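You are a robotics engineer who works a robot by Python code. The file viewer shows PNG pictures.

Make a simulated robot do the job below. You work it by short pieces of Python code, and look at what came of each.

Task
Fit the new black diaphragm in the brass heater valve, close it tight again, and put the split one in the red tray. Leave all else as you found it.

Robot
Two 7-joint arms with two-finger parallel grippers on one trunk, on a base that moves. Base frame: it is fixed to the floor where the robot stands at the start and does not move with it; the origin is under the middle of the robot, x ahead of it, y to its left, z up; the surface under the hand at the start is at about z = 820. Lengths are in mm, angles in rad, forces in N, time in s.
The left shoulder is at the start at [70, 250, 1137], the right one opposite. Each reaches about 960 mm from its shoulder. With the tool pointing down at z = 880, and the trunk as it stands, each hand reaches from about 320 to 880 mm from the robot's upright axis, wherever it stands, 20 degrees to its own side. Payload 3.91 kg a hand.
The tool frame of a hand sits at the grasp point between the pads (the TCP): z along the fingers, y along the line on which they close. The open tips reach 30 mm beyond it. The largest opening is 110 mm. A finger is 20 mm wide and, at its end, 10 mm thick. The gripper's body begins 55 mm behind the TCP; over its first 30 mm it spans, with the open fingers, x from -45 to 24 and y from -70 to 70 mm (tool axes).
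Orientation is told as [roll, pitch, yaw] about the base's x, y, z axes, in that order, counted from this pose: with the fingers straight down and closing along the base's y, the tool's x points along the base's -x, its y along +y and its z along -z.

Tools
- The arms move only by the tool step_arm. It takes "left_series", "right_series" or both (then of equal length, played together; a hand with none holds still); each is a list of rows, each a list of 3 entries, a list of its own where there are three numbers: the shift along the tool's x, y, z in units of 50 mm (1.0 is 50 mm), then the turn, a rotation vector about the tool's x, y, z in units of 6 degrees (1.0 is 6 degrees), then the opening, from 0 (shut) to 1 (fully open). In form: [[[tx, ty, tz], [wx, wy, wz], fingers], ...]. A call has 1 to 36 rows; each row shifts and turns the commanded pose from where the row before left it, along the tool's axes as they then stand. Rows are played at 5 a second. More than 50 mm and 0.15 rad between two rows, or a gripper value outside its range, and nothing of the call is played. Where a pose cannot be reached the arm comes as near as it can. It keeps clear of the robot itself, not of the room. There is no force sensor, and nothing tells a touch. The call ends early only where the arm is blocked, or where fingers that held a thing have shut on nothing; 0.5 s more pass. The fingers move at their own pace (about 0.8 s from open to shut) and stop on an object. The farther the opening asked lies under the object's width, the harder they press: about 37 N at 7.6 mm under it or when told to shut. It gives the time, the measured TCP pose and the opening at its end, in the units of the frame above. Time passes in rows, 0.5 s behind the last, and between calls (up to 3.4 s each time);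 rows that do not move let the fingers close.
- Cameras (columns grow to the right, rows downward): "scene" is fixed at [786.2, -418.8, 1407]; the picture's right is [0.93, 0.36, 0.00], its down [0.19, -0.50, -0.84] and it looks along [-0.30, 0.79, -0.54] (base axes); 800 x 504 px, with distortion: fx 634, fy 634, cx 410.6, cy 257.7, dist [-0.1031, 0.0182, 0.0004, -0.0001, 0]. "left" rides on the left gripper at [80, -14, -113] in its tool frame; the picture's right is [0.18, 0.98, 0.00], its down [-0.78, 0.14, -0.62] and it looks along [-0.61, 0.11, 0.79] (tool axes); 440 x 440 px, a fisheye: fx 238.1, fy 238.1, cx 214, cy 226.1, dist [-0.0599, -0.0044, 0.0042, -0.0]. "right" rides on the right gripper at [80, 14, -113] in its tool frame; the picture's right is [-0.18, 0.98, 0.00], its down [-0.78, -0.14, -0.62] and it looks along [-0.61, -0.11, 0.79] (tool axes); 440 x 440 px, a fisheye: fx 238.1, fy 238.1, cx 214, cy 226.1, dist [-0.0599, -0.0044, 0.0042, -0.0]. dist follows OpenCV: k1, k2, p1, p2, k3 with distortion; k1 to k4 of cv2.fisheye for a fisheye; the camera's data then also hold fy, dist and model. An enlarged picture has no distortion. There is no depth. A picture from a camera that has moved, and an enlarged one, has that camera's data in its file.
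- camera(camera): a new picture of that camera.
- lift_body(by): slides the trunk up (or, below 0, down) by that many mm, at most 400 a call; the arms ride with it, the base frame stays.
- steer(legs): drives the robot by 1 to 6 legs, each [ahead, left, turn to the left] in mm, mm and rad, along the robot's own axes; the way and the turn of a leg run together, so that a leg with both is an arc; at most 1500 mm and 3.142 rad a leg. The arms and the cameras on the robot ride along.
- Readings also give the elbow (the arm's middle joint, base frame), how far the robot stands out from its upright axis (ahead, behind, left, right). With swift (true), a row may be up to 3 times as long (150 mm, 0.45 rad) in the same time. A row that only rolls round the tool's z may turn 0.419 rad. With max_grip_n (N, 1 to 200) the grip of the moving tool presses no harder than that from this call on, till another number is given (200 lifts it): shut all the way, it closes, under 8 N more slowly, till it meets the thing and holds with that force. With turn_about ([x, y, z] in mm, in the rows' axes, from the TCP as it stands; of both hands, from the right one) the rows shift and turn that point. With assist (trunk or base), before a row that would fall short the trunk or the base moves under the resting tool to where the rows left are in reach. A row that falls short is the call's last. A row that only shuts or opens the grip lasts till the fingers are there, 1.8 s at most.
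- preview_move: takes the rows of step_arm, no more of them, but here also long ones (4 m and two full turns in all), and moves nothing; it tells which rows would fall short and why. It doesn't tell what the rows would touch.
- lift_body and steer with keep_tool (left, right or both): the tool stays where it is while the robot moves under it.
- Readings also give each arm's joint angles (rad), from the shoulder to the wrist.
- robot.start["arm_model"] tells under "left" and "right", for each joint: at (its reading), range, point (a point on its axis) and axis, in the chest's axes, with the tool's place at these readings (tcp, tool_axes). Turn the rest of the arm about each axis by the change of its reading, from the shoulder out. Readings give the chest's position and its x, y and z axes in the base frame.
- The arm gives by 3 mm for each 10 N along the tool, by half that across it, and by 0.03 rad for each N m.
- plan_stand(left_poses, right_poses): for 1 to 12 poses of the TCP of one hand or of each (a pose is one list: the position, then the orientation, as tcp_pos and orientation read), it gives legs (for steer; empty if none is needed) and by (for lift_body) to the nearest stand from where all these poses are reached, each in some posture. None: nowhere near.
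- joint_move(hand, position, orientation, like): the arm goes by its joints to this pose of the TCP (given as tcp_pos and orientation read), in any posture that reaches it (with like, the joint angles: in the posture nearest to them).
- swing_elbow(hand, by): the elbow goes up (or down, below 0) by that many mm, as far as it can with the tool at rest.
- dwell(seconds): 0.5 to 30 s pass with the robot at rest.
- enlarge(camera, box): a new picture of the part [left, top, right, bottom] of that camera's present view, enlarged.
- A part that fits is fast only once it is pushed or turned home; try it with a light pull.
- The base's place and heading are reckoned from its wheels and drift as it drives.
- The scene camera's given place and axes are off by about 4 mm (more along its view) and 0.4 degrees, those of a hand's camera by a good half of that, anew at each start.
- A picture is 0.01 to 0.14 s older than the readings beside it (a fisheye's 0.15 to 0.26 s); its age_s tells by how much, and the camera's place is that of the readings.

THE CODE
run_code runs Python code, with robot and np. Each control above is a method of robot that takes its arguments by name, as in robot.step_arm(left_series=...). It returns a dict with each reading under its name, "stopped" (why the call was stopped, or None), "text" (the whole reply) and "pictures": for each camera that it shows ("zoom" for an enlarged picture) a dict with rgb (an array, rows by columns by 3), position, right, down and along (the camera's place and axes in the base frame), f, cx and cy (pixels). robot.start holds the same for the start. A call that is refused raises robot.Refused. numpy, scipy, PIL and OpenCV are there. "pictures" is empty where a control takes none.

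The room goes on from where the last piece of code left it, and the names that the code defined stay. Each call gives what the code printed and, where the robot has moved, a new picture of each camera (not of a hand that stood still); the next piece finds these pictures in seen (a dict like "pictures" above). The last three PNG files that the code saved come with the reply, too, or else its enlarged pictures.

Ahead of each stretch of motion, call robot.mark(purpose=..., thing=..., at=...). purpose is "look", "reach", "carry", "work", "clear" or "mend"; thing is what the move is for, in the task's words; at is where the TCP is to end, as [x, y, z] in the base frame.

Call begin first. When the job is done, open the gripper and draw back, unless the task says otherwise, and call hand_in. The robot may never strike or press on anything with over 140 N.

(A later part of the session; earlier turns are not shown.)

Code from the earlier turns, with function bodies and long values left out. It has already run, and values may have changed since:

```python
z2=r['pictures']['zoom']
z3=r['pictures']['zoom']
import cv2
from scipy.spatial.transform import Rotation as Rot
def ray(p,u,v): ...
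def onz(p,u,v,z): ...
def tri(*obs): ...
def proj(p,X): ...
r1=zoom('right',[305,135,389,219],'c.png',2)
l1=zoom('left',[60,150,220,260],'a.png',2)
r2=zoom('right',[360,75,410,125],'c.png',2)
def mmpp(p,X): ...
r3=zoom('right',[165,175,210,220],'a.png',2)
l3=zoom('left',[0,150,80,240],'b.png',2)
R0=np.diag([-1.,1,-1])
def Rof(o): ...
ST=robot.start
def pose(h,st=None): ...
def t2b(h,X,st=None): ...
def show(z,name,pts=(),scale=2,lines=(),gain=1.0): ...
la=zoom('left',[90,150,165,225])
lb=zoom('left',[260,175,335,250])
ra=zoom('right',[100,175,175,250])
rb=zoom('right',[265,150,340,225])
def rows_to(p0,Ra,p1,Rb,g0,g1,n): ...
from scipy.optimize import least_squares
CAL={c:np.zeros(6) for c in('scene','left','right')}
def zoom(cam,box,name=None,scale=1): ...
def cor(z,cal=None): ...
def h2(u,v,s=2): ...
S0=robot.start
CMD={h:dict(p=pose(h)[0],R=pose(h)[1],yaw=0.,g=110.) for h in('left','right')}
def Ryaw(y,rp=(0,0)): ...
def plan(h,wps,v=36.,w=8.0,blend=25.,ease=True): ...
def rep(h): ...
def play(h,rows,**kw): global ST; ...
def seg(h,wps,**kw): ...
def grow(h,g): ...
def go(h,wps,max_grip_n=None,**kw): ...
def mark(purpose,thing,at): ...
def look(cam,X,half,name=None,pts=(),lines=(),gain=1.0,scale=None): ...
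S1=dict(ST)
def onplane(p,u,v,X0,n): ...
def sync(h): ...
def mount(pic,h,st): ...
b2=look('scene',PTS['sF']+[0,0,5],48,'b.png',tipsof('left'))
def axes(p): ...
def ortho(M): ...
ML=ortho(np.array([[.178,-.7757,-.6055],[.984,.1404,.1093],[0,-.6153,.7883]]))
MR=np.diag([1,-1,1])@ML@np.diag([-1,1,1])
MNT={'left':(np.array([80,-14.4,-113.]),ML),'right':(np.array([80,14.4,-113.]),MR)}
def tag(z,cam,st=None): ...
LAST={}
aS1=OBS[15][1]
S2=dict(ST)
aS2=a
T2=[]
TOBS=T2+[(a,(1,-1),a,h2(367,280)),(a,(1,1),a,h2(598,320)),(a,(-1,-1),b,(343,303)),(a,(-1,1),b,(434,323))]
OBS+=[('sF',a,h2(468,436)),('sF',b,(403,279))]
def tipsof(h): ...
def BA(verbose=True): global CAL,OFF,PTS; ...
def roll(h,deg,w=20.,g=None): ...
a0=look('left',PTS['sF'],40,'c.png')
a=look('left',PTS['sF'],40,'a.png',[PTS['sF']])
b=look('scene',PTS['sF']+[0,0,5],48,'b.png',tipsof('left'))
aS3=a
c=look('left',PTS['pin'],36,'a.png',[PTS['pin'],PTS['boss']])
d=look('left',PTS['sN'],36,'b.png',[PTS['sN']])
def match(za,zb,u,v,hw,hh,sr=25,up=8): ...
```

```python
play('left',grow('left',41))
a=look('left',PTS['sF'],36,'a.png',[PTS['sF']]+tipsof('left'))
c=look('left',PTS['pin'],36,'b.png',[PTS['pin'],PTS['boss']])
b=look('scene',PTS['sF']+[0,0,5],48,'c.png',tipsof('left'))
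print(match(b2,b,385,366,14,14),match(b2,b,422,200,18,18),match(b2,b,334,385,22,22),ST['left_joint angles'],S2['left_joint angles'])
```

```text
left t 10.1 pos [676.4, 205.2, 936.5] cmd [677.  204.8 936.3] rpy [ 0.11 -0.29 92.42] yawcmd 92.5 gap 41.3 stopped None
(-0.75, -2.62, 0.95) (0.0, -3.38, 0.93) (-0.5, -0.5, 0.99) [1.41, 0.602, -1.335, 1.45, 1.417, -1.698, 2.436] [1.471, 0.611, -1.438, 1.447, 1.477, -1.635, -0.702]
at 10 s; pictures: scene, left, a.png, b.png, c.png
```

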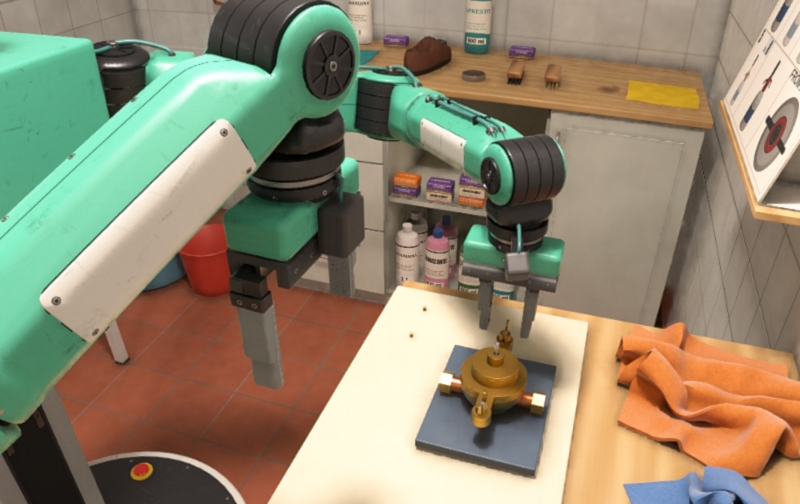

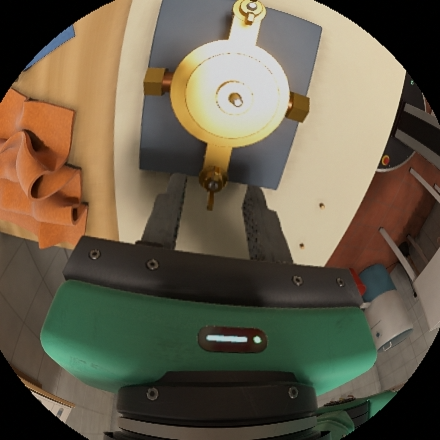

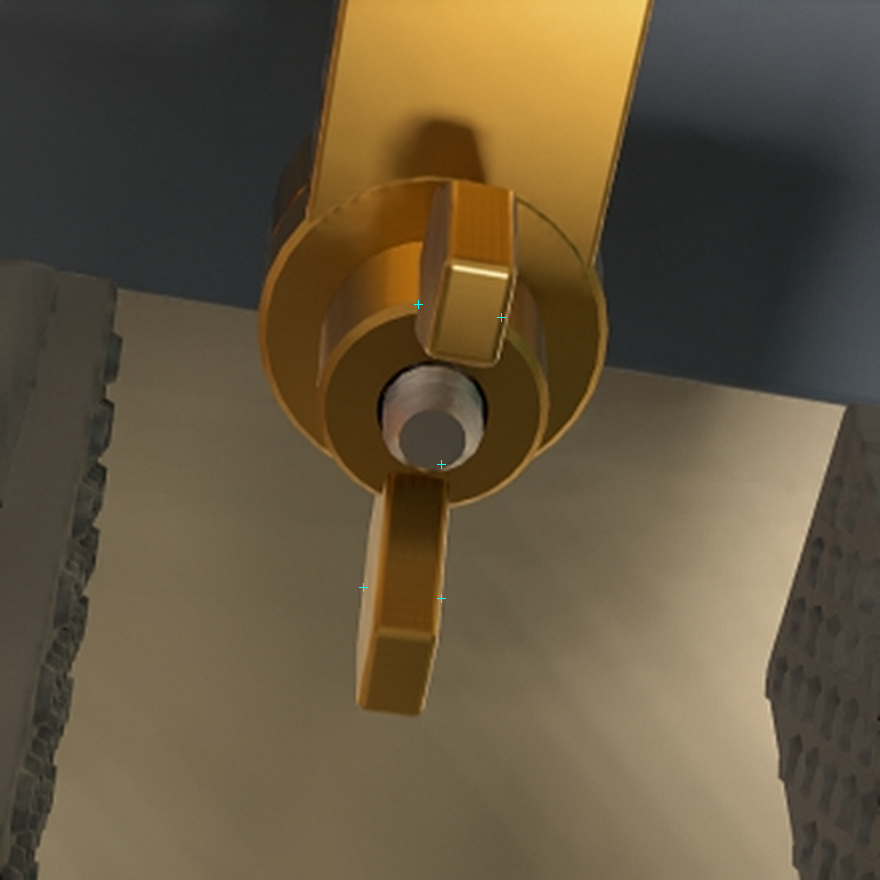

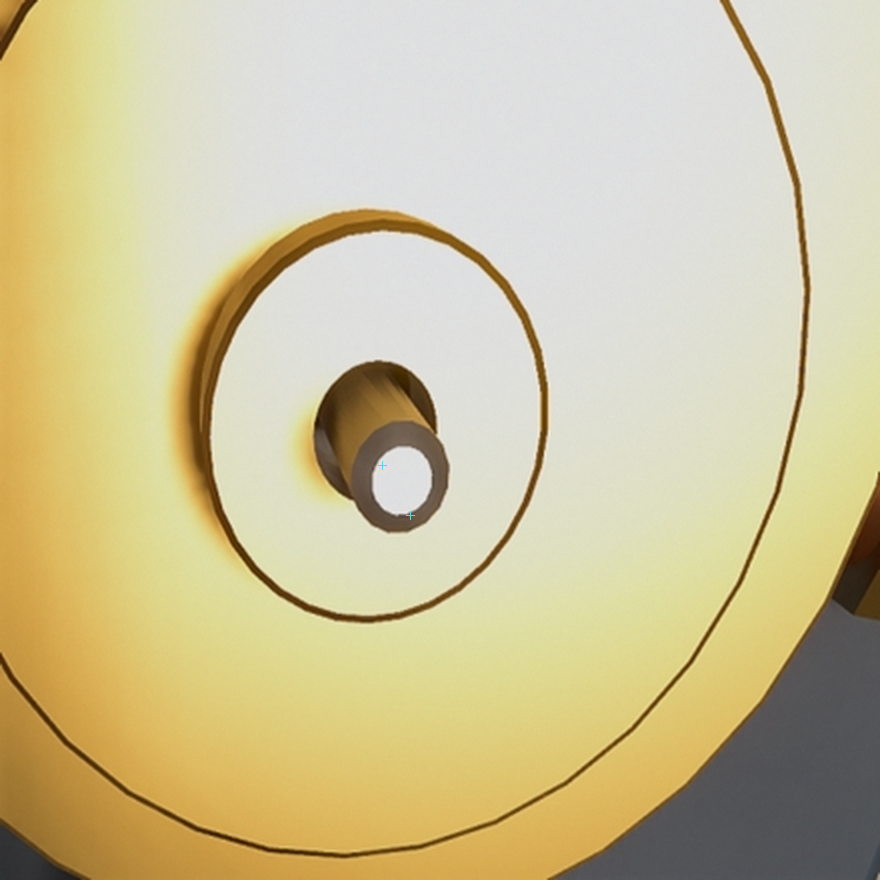

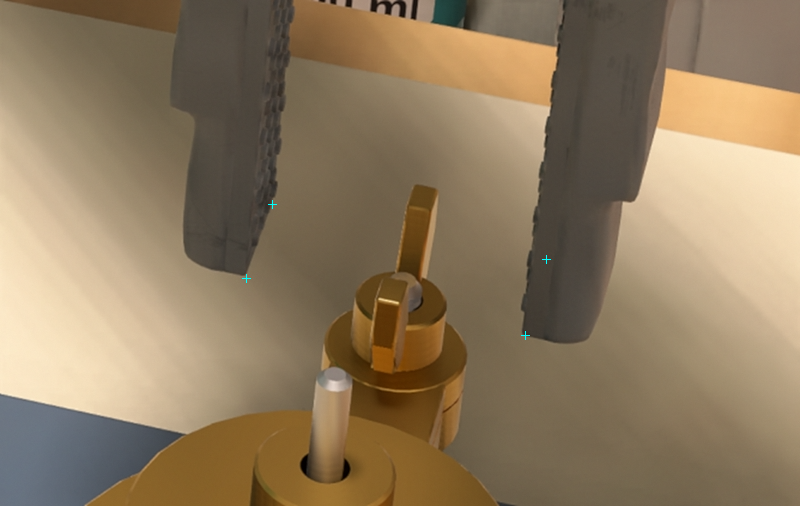

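```python
aS4=a
OBS+=[('sF',a,h2(432,438)),('pin',c,h2(402,481)),('boss',c,h2(375,431))]
TOBS+=[(a,(1,1),a,h2(846,404)),(a,(1,1),b,(246,276)),(a,(1,-1),b,(523,336))]
d=look('left',PTS['sN'],36,'b.png',[PTS['sN']])
e=look('left',(PTS['pN']+PTS['pF'])/2,36,'c.png',[PTS['pN'],PTS['pF']])
```

```text
at 10 s; pictures: b.png, c.png
```

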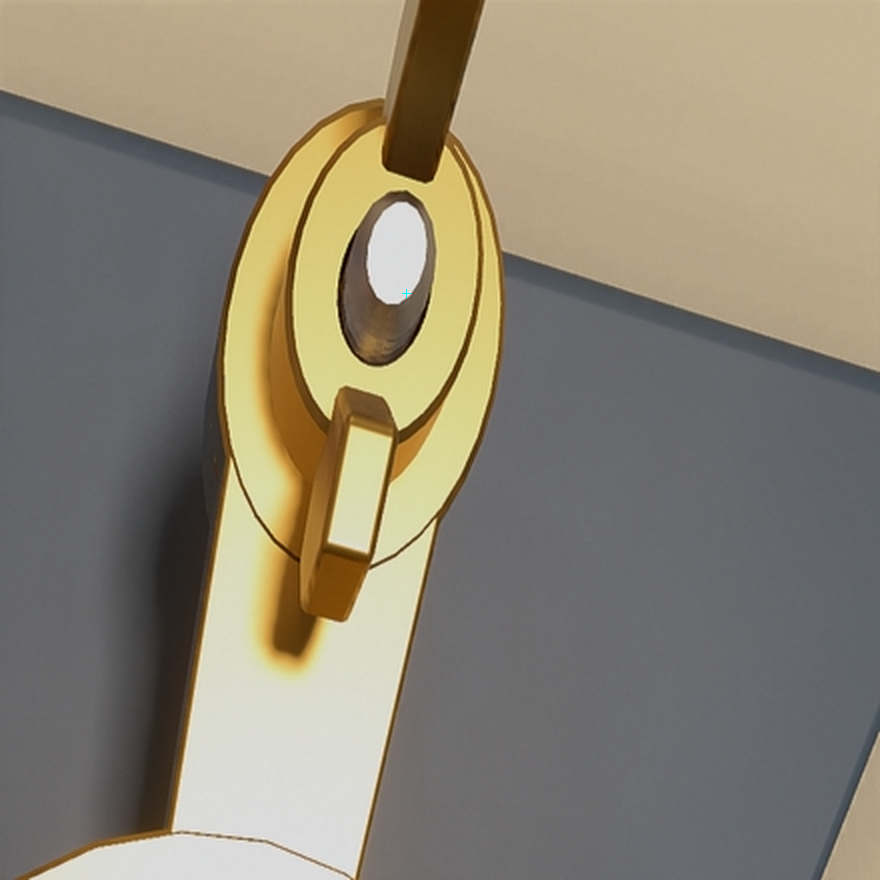

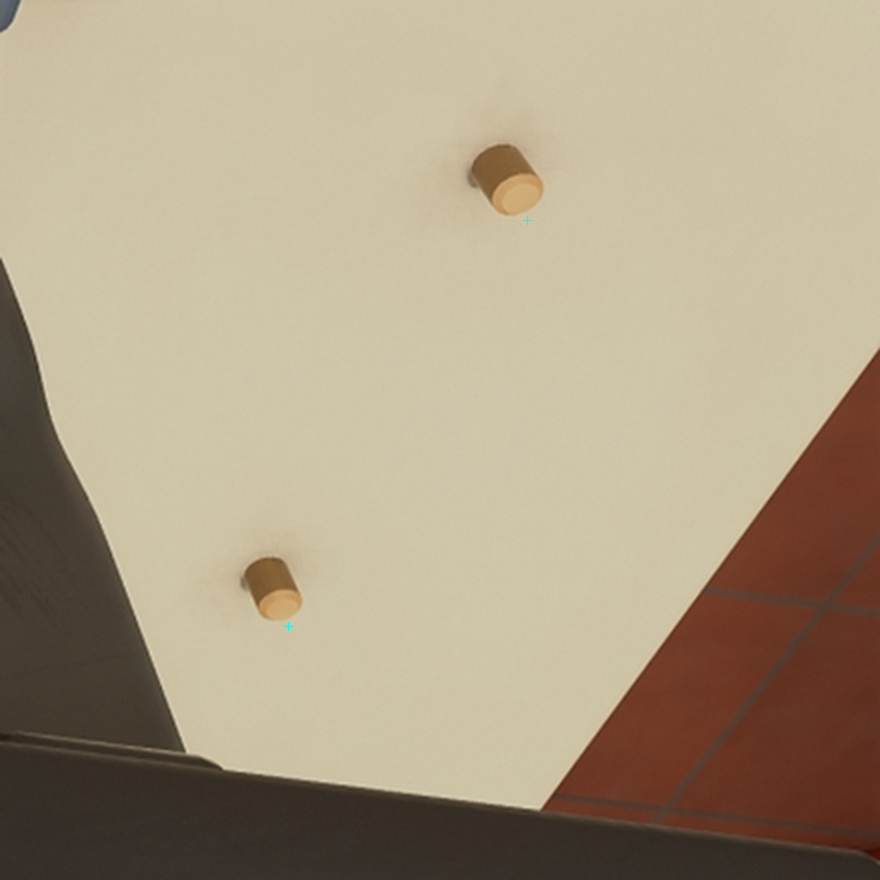

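```python
OBS+=[('sN',d,h2(397,252)),('pN',e,h2(519,196)),('pF',e,h2(281,606))]
BA()
print(aS4['tp'],aS4['pc'],Rot.from_matrix(ortho(aS4['raw'][1]@ML.T)@R0).as_euler('xyz',degrees=True))
def intool(z,uv,zt):
    o,d=ray(cor(z),*uv);o=z['tR'].T@(o-z['tp']);d=z['tR'].T@d;return (o+d*(zt-o[2])/d[2]).round(2)
print(intool(aS2,h2(468,436),30.4),intool(a0,h2(465,483),30.9),intool(aS3,h2(433,459),31.3),intool(aS4,h2(432,438),31))
```

```text
sN right 0.89; sN right 0.38; sF right 0.49; pN right 0.34; pF left 0.56; knob right 0.31; knob left 0.63; boss right 0.39; pN left 0.32; tip left left 0.37; tip left scene 0.35; tip left scene 0.34; tip left left 0.36; tip left scene 0.42; tip left scene 0.37; tip left scene 0.63; 
halfw [9.64427887 0.82130283] cost 41.38131957475624
scene [-3.89 -4.56  5.21] [ 0.33 -0.18 -0.32]
left [ 1.12 -1.26 -1.43] [-0.07 -0.13  0.11]
right [ 3.19 -1.03 -4.25] [ 0.14  0.02 -0.07]
boss [680.4 138.  923. ]
knob [ 717.  -168.5  846.6]
pF [535.9 300.1 839.2]
pN [538.8 235.3 839.1]
pin [680.4 138.  940. ]
sF [677.4 204.2 905.7]
sN [683.2  72.2 905.6]
[ 440.9  313.1 1093.5] [-0.29 -0.56 -0.14] [-0.09  0.02  0.06] -0.01
[ 570.8  -84.4 1121.3] [ 0.52  0.01 -0.27] [-0.   -0.01 -0.04] -0.15
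[675.6 206.1 936.6] [-0.41  1.08 -0.27] [ 0.04  0.08 -0.06] -0.08
[676.5 199.6 963.9] [ 0.2  -0.05 -0.13] [-0.01 -0.06 -0.05] -0.0
[676.7 204.8 936. ] [ 0.03 -0.4   0.73] [-0.01  0.    0.  ] 0.25
[676.00707098 205.02410761 936.91162583] [675.61414195 204.84821521 937.32325166] [ 0.18057514 -0.26425525 92.43211048]
[-0.58  0.95 30.4 ] [-1.22  0.15 30.9 ] [-1.29  0.28 31.3 ] [ 2.38 -1.94 31.  ]
at 10 s; pictures: none, as the robot has not moved
```

```python
play('left',roll('left',-180,w=23.5))
a=look('left',PTS['sF'],36,'a.png',[PTS['sF']]);print(a['tp'])
b=look('scene',[677.1,204.7,910.4],48,'b.png',tipsof('left'))
err=np.array([677.4,204.2,936.8])-a['tp'];print('err',err)
if np.linalg.norm(err[:2])<1.6:
    play('left',grow('left',0)+roll('left',180,w=18)+seg('left',[(CMD['left']['p']+[0,0,3],None,None)]))
    a=look('left',PTS['sF'],36);print(a['tp'])
    b=look('scene',[677.1,204.7,910.4],48,'c.png',tipsof('left'));print(match(b2,b,385,366,14,14),match(b2,b,334,385,22,22))
```

```text
left t 12.6 pos [676.2, 206.7, 936.1] cmd [677.  204.8 936.3] rpy [ -0.23   0.   -87.89] yawcmd -87.5 gap 41.3 stopped None
[676.40783075 206.31530534 935.71690996]
err [ 0.99216925 -2.11530534  1.08309004]
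at 13 s; pictures: scene, left, a.png, b.png
```

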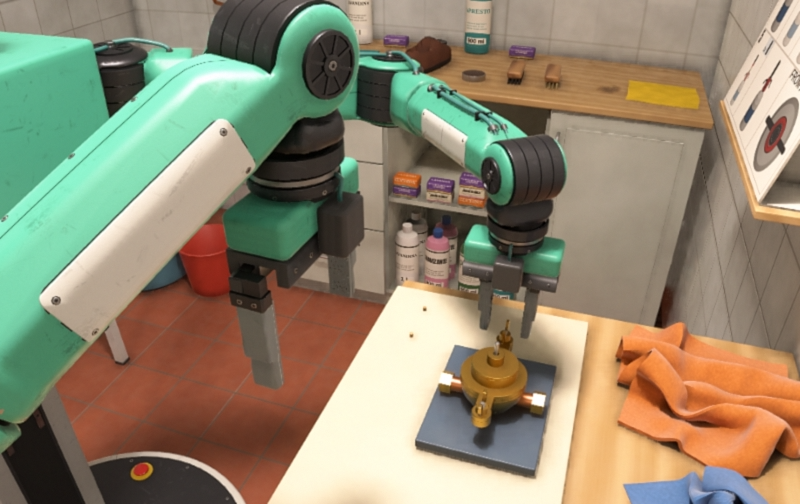

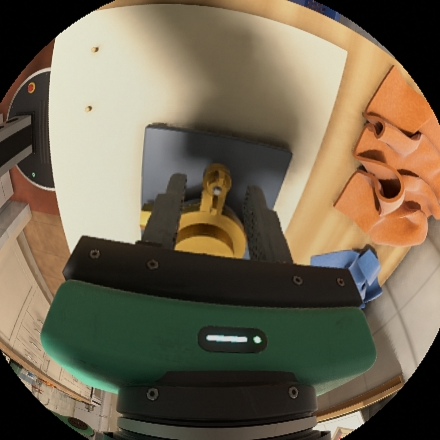

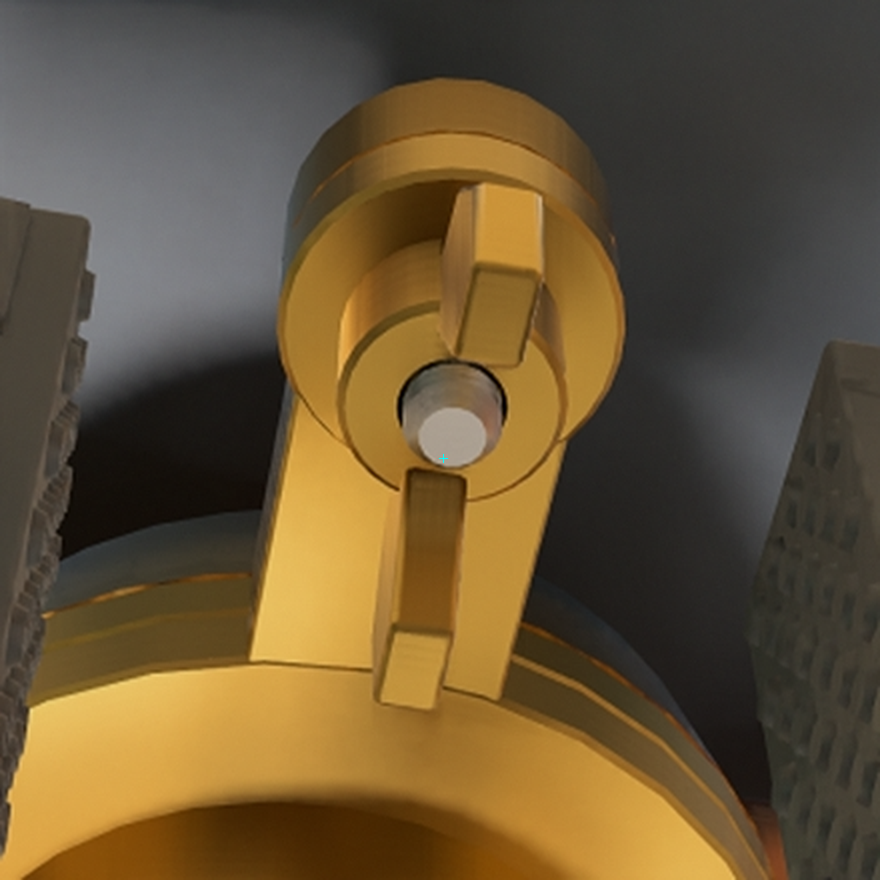

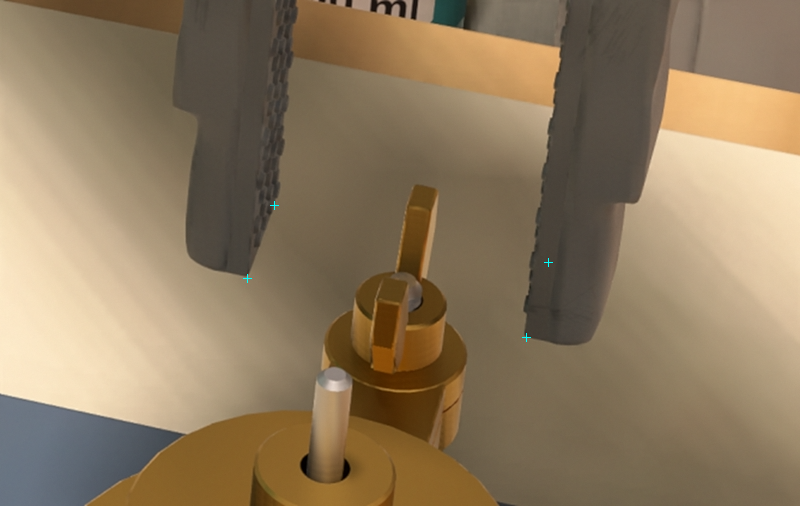

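```python
print(intool(a,h2(452,436),30.4))
def nudge(h,d,g=None,**kw): return seg(h,[(CMD[h]['p']+np.array(d,float),None,g)],**kw)
play('left',nudge('left',[1.2,-1.2,.6],14)+grow('left',0)+roll('left',180,w=18)+nudge('left',[0,0,3]))
a=look('left',PTS['sF'],36,'a.png');print(a['tp'])
BOXF=None
b=look('scene',[677.1,204.7,910.4],48,'c.png',tipsof('left'));print(match(b2,b,385,366,14,14),match(b2,b,334,385,22,22))
```

```text
[-0.82  1.34 30.4 ]
left t 16.0 pos [677.3, 202.7, 937.0] cmd [678.2 203.6 939.9] rpy [ 0.06  0.06 92.59] yawcmd 92.5 gap 3.4 stopped None
[678.07941108 202.77123853 937.58246406]
(0.0, -5.38, 0.95) (-0.62, -0.5, 1.0)
at 16 s; pictures: scene, left, a.png, c.png
```

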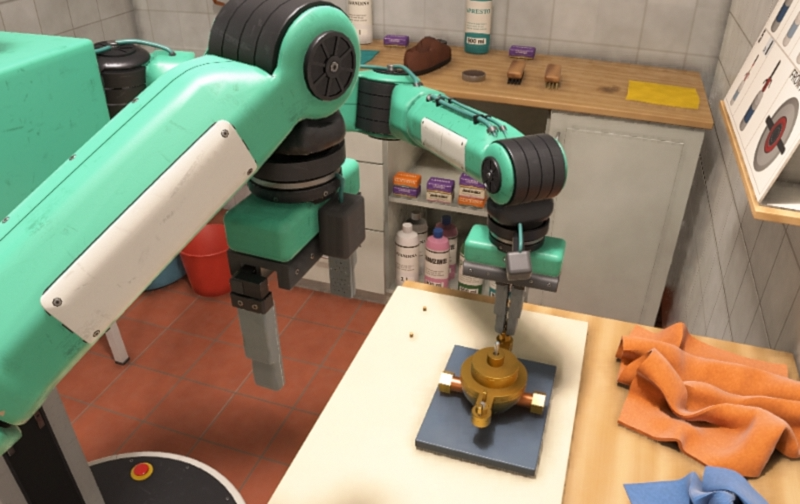

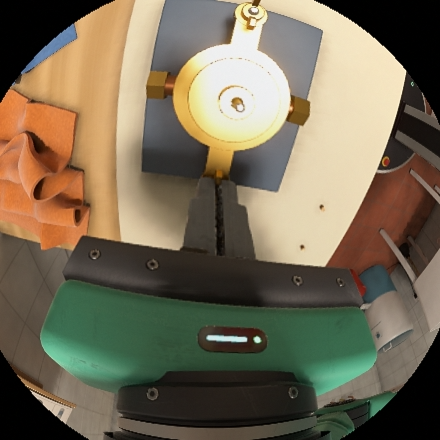

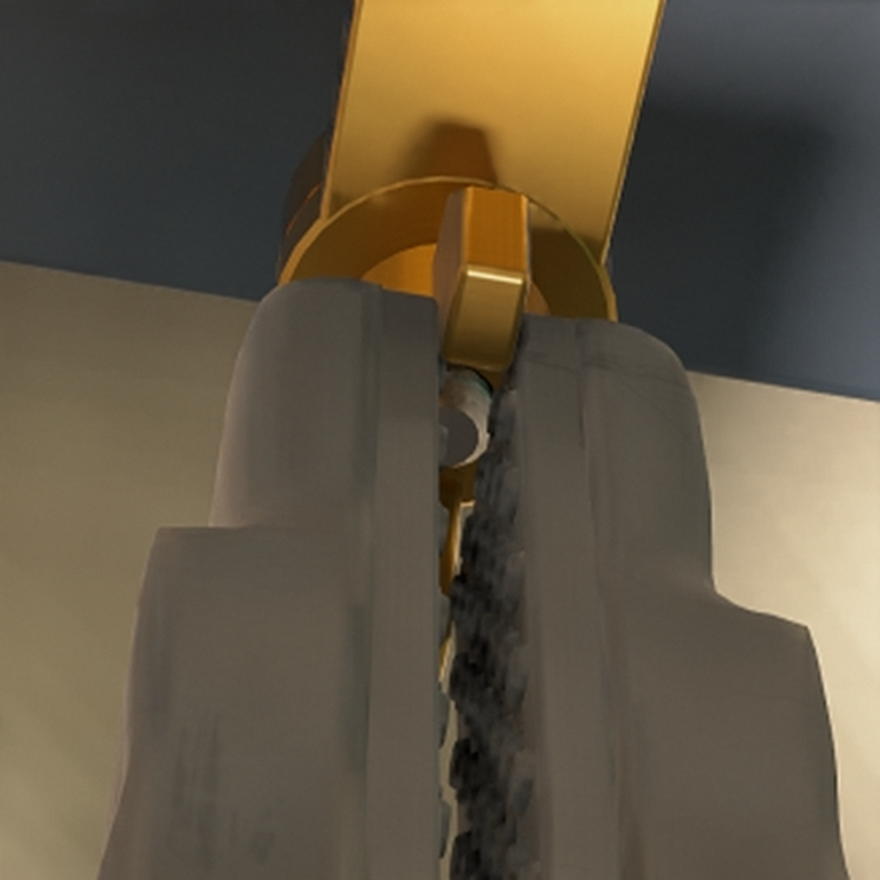

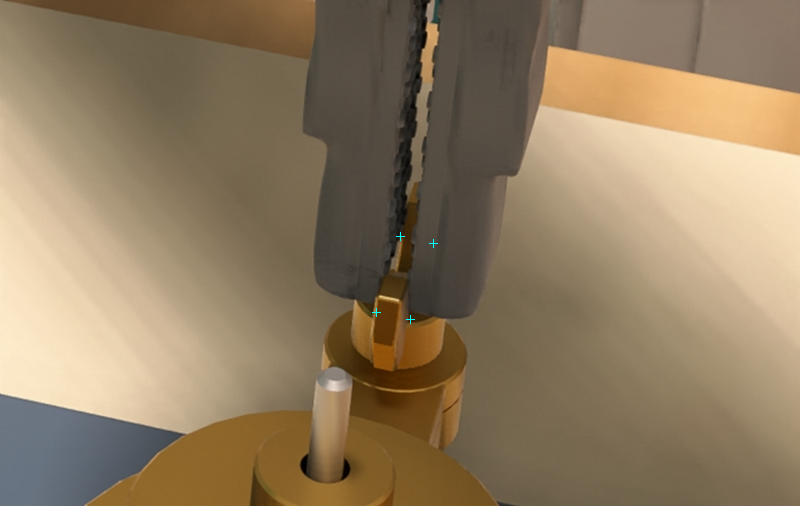

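```python
def stroke_off(d=(0,0,0)):
    play('left',nudge('left',np.array([0,0,-2.6])+d)+grow('left',41)+roll('left',-180,w=23.5)+grow('left',0)+roll('left',180,w=20)+nudge('left',[0,0,3]))
stroke_off()
a=look('left',PTS['sF'],36,'a.png');print(a['tp'])
b=look('scene',[677.1,204.7,910.4],48,'c.png',tipsof('left'));print(match(b2,b,385,366,14,14),match(b2,b,334,385,22,22))
```

```text
left t 22.0 pos [677.4, 203.0, 937.3] cmd [678.2 203.6 940.3] rpy [ 0.17 -0.11 92.65] yawcmd 92.5 gap 3.4 stopped None
[678.01810807 203.85316464 937.32138639]
(-0.12, -7.88, 0.96) (-0.88, -0.5, 1.0)
at 22 s; pictures: scene, a.png, c.png
```

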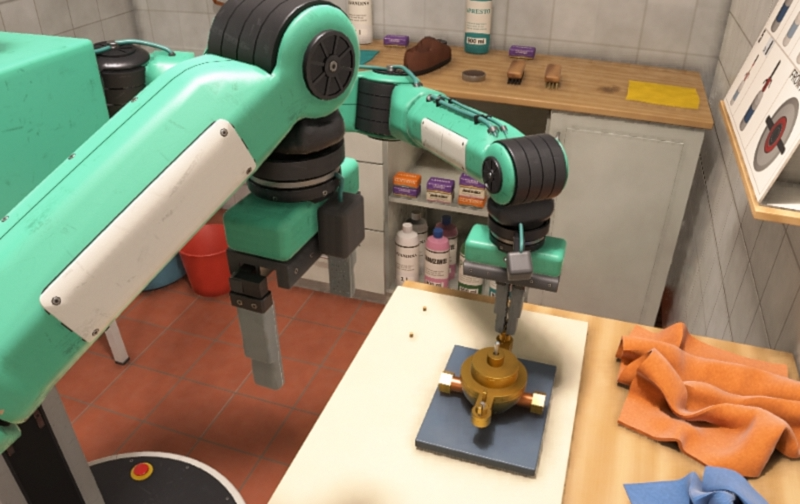

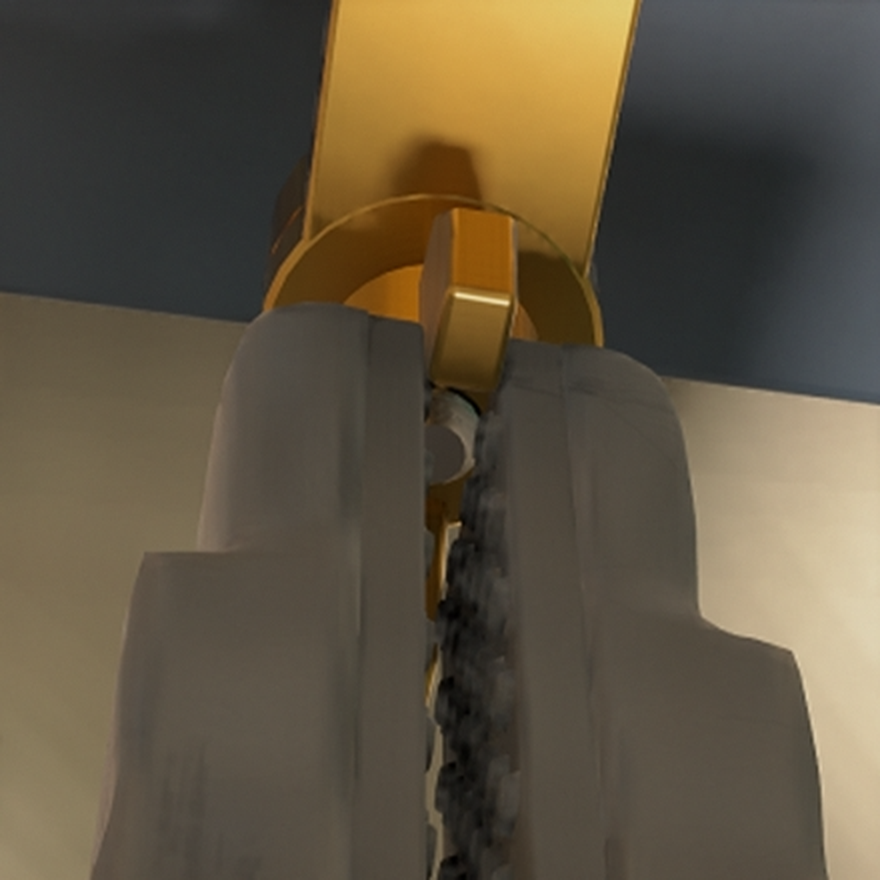

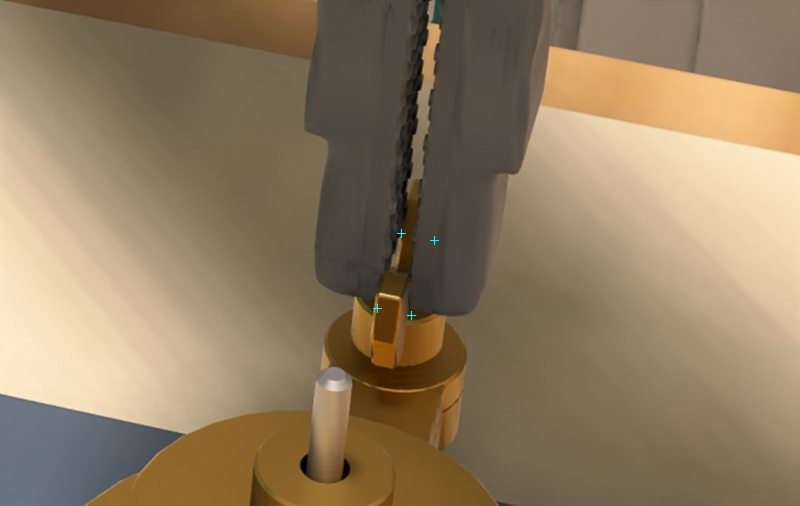

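```python
stroke_off()
a=look('left',PTS['sF'],36,'a.png');print(a['tp'])
b=look('scene',[677.1,204.7,910.4],48,'c.png',tipsof('left'));print(match(b2,b,385,366,14,14,35),match(b2,b,334,385,22,22))
```

```text
left t 28.1 pos [677.1, 203.2, 936.6] cmd [678.2 203.6 940.7] rpy [ 0.06 -0.17 92.7 ] yawcmd 92.5 gap 3.4 stopped None
[677.75932122 203.55288336 937.02111516]
(-0.62, -10.5, 0.93) (-1.25, -0.75, 1.0)
at 28 s; pictures: scene, a.png, c.png
```

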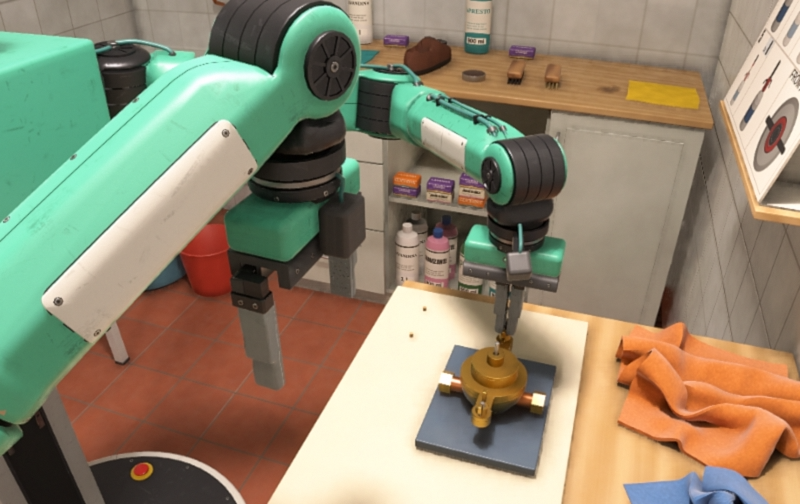

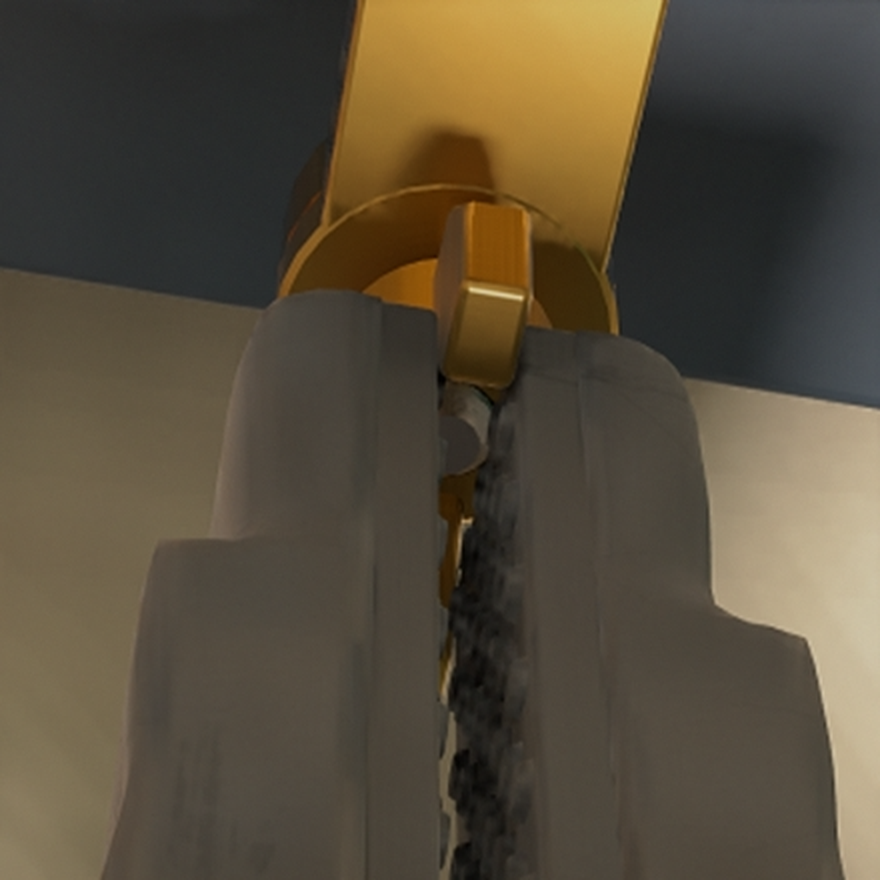

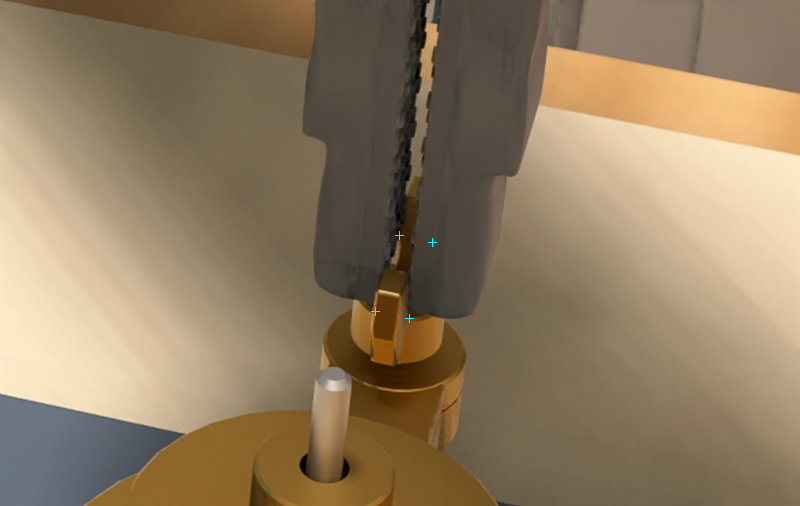

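```python
play('left',roll('left',26,w=20))
a=look('left',PTS['sF'],36,'a.png');print(a['tp'])
b=look('scene',[677.1,204.7,910.4],48,'c.png',tipsof('left'));print(match(b2,b,334,385,22,22),ST['left_joint angles'])
```

```text
left t 29.1 pos [677.1, 203.2, 936.6] cmd [678.2 203.6 940.7] rpy [  0.06   0.   118.43] yawcmd 118.5 gap 3.4 stopped None
[677.06367048 203.38087568 937.1178376 ]
(-1.5, -0.75, 0.99) [1.41, 0.6, -1.33, 1.45, 1.415, -1.698, 2.89]
at 29 s; pictures: scene, left, a.png, c.png
```

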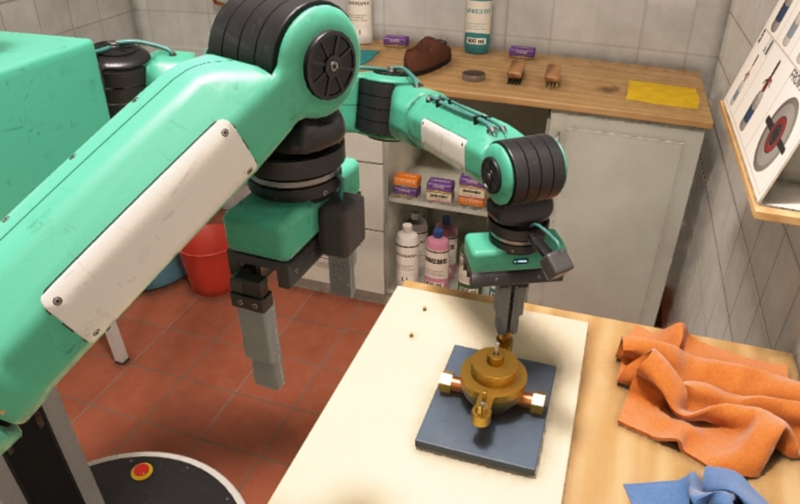

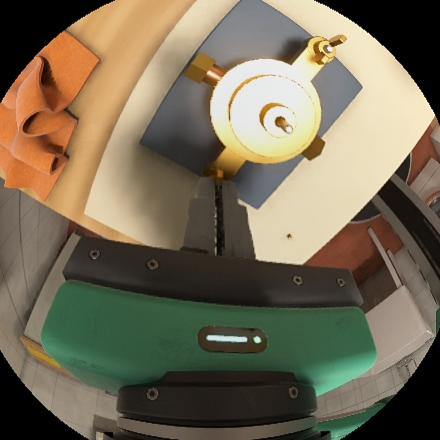

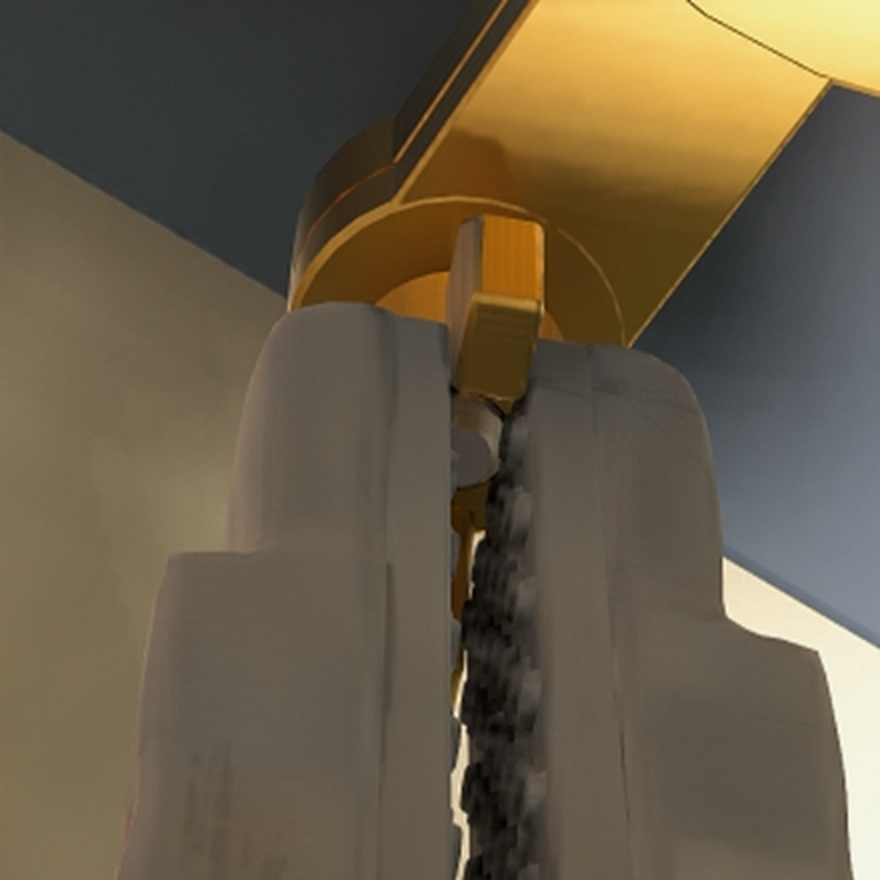

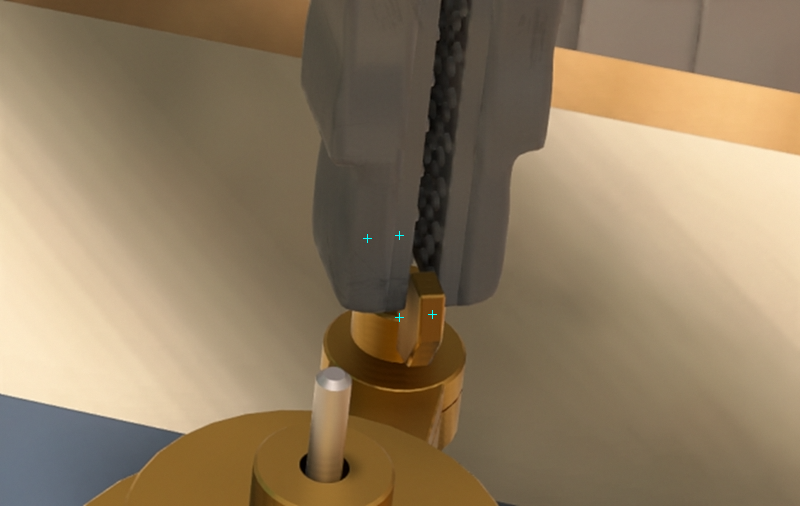

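```python
play('left',nudge('left',[0,0,-2.4])+grow('left',41)+roll('left',-180,w=23.5))
a=look('left',PTS['sF'],36,'a.png',[PTS['sF']]);print(a['tp'])
b=look('scene',[677.1,204.7,910.4],48,'b.png',tipsof('left'))
assert np.linalg.norm(a['tp']-[677.2,204.2,938.3])<2.5
play('left',grow('left',0)+roll('left',180,w=20)+nudge('left',[0,0,3]))
a=look('left',PTS['sF'],36);print(a['tp'])
b=look('scene',[677.1,204.7,910.4],48,'c.png',tipsof('left'));print(match(b2,b,334,385,22,22))
```

```text
left t 32.1 pos [678.4, 205.8, 938.1] cmd [678.2 203.6 938.3] rpy [  0.17   0.11 -61.71] yawcmd -61.5 gap 41.2 stopped None
[678.34044472 205.14629779 938.50443346]
left t 35.2 pos [678.0, 203.4, 938.4] cmd [678.2 203.6 941.3] rpy [ -0.06   0.34 118.77] yawcmd 118.5 gap 3.3 stopped None
[678.22296506 203.8403809  938.36851082]
(-1.25, -0.88, 0.99)
at 35 s; pictures: scene, a.png, b.png, c.png
```

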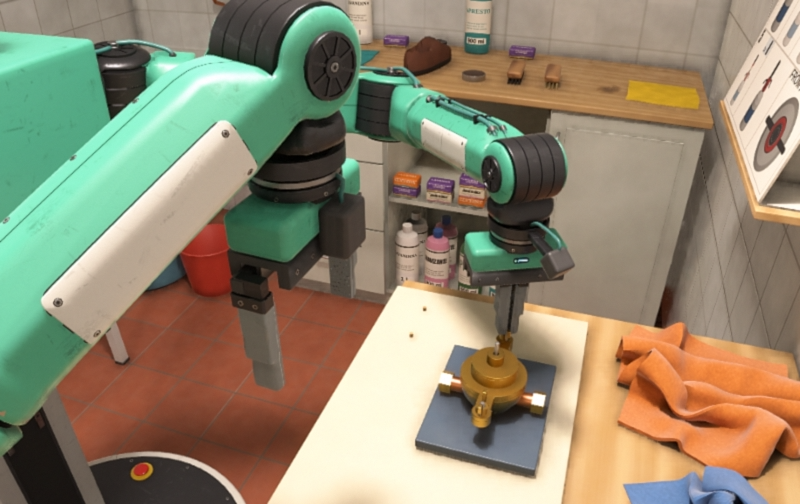

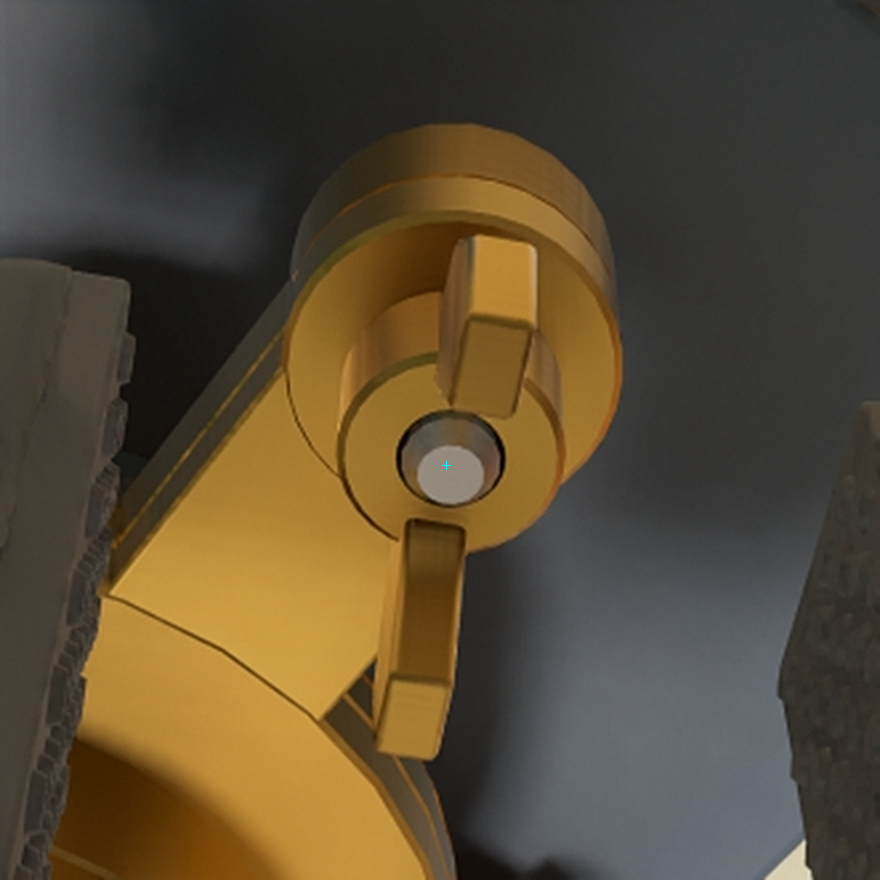

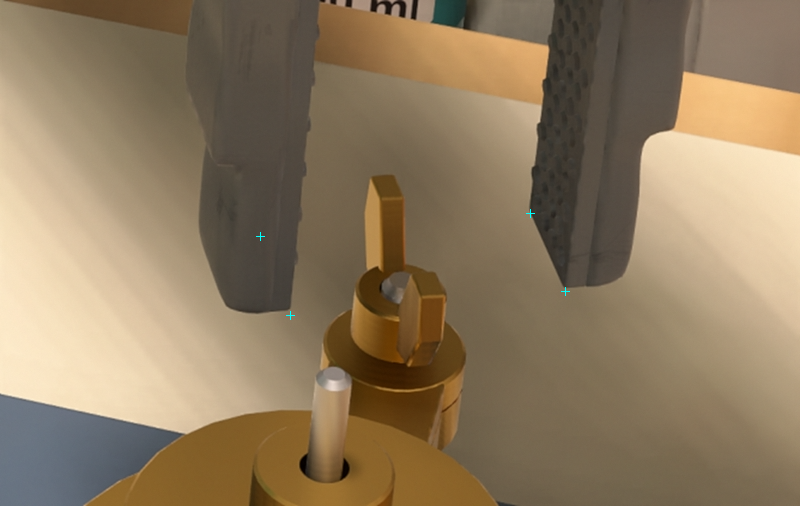

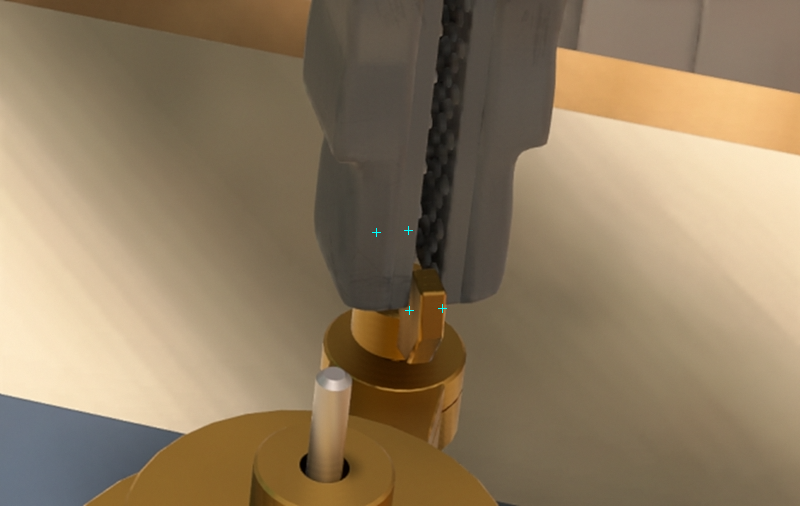

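```python
turnsF=926
for i in range(2):
    bp=b
    stroke_off((-.3,0,.1) if i==0 else (0,0,.1));turnsF+=180
    a=look('left',PTS['sF'],36,'a.png');print(a['tp'])
    b=look('scene',[677.1,204.7,910.4],48,'c.png',tipsof('left'));m=match(bp,b,424,350,20,18,30);print(turnsF,m,match(b2,b,334,385,22,22))
    if not(-4<m[1]<-1.5) or m[2]<.85: break
```

```text
left t 41.3 pos [676.9, 205.9, 939.4] cmd [677.9 203.6 941.8] rpy [  0.06   0.   118.77] yawcmd 118.5 gap 3.3 stopped None
[677.67172339 205.50595481 939.07931888]
1106 (0.0, -2.12, 0.92) (-1.5, -0.88, 0.98)
left t 47.6 pos [677.0, 204.7, 940.2] cmd [677.9 203.6 942.3] rpy [  0.17   0.   118.54] yawcmd 118.5 gap 3.3 stopped None
[677.6869    205.1729483 940.0092216]
1286 (-0.12, -2.25, 0.92) (-1.62, -0.88, 0.98)
at 48 s; pictures: scene, a.png, c.png
```

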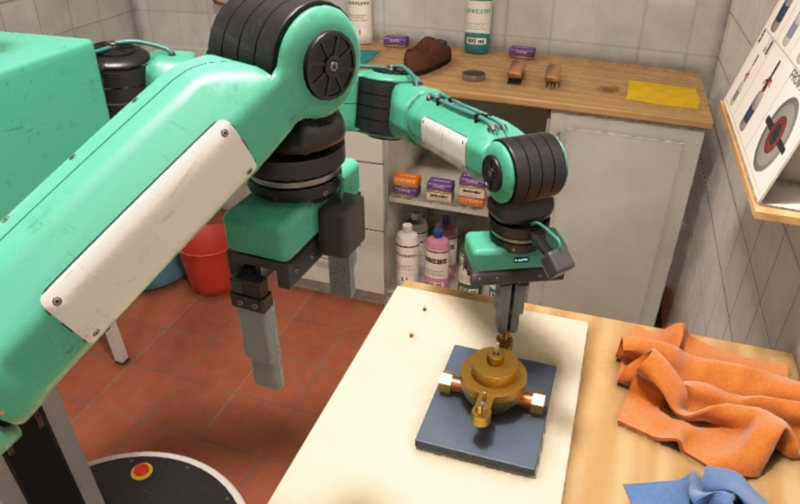

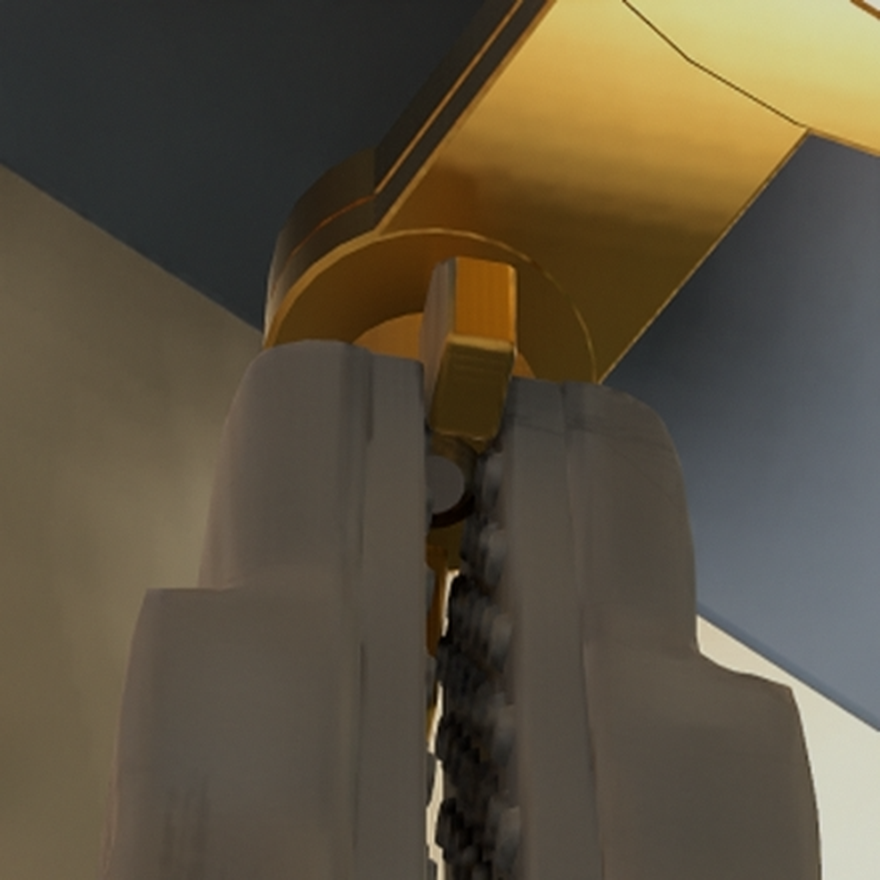

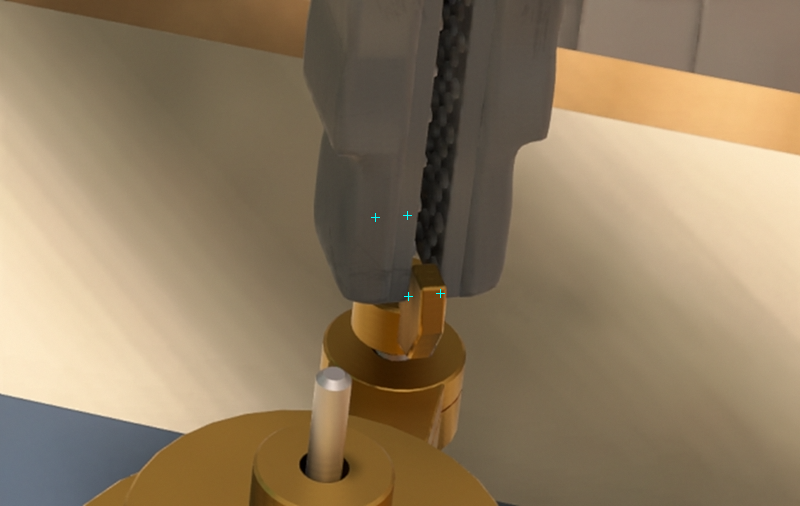

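```python
for i in range(3):
    bp=b
    stroke_off((0,0,.1));turnsF+=180
    a=look('left',PTS['sF'],36,'a.png');print(a['tp'])
    b=look('scene',[677.1,204.7,910.4],48,'c.png',tipsof('left'));m=match(bp,b,424,int(350-(turnsF-1106)/180*2.5),20,18,30);print(turnsF,m,match(b2,b,334,385,22,22))
    if not(-4<m[1]<-1.5) or m[2]<.85: break
```

```text
left t 53.8 pos [676.5, 204.0, 943.4] cmd [677.9 203.6 942.8] rpy [  0.11   0.   118.54] yawcmd 118.5 gap 3.3 stopped None
[676.79039425 203.65445839 943.50261277]
1466 (-3.38, -30.0, 0.54) (-1.88, -1.0, 0.98)
at 54 s; pictures: scene, left, a.png, c.png
```

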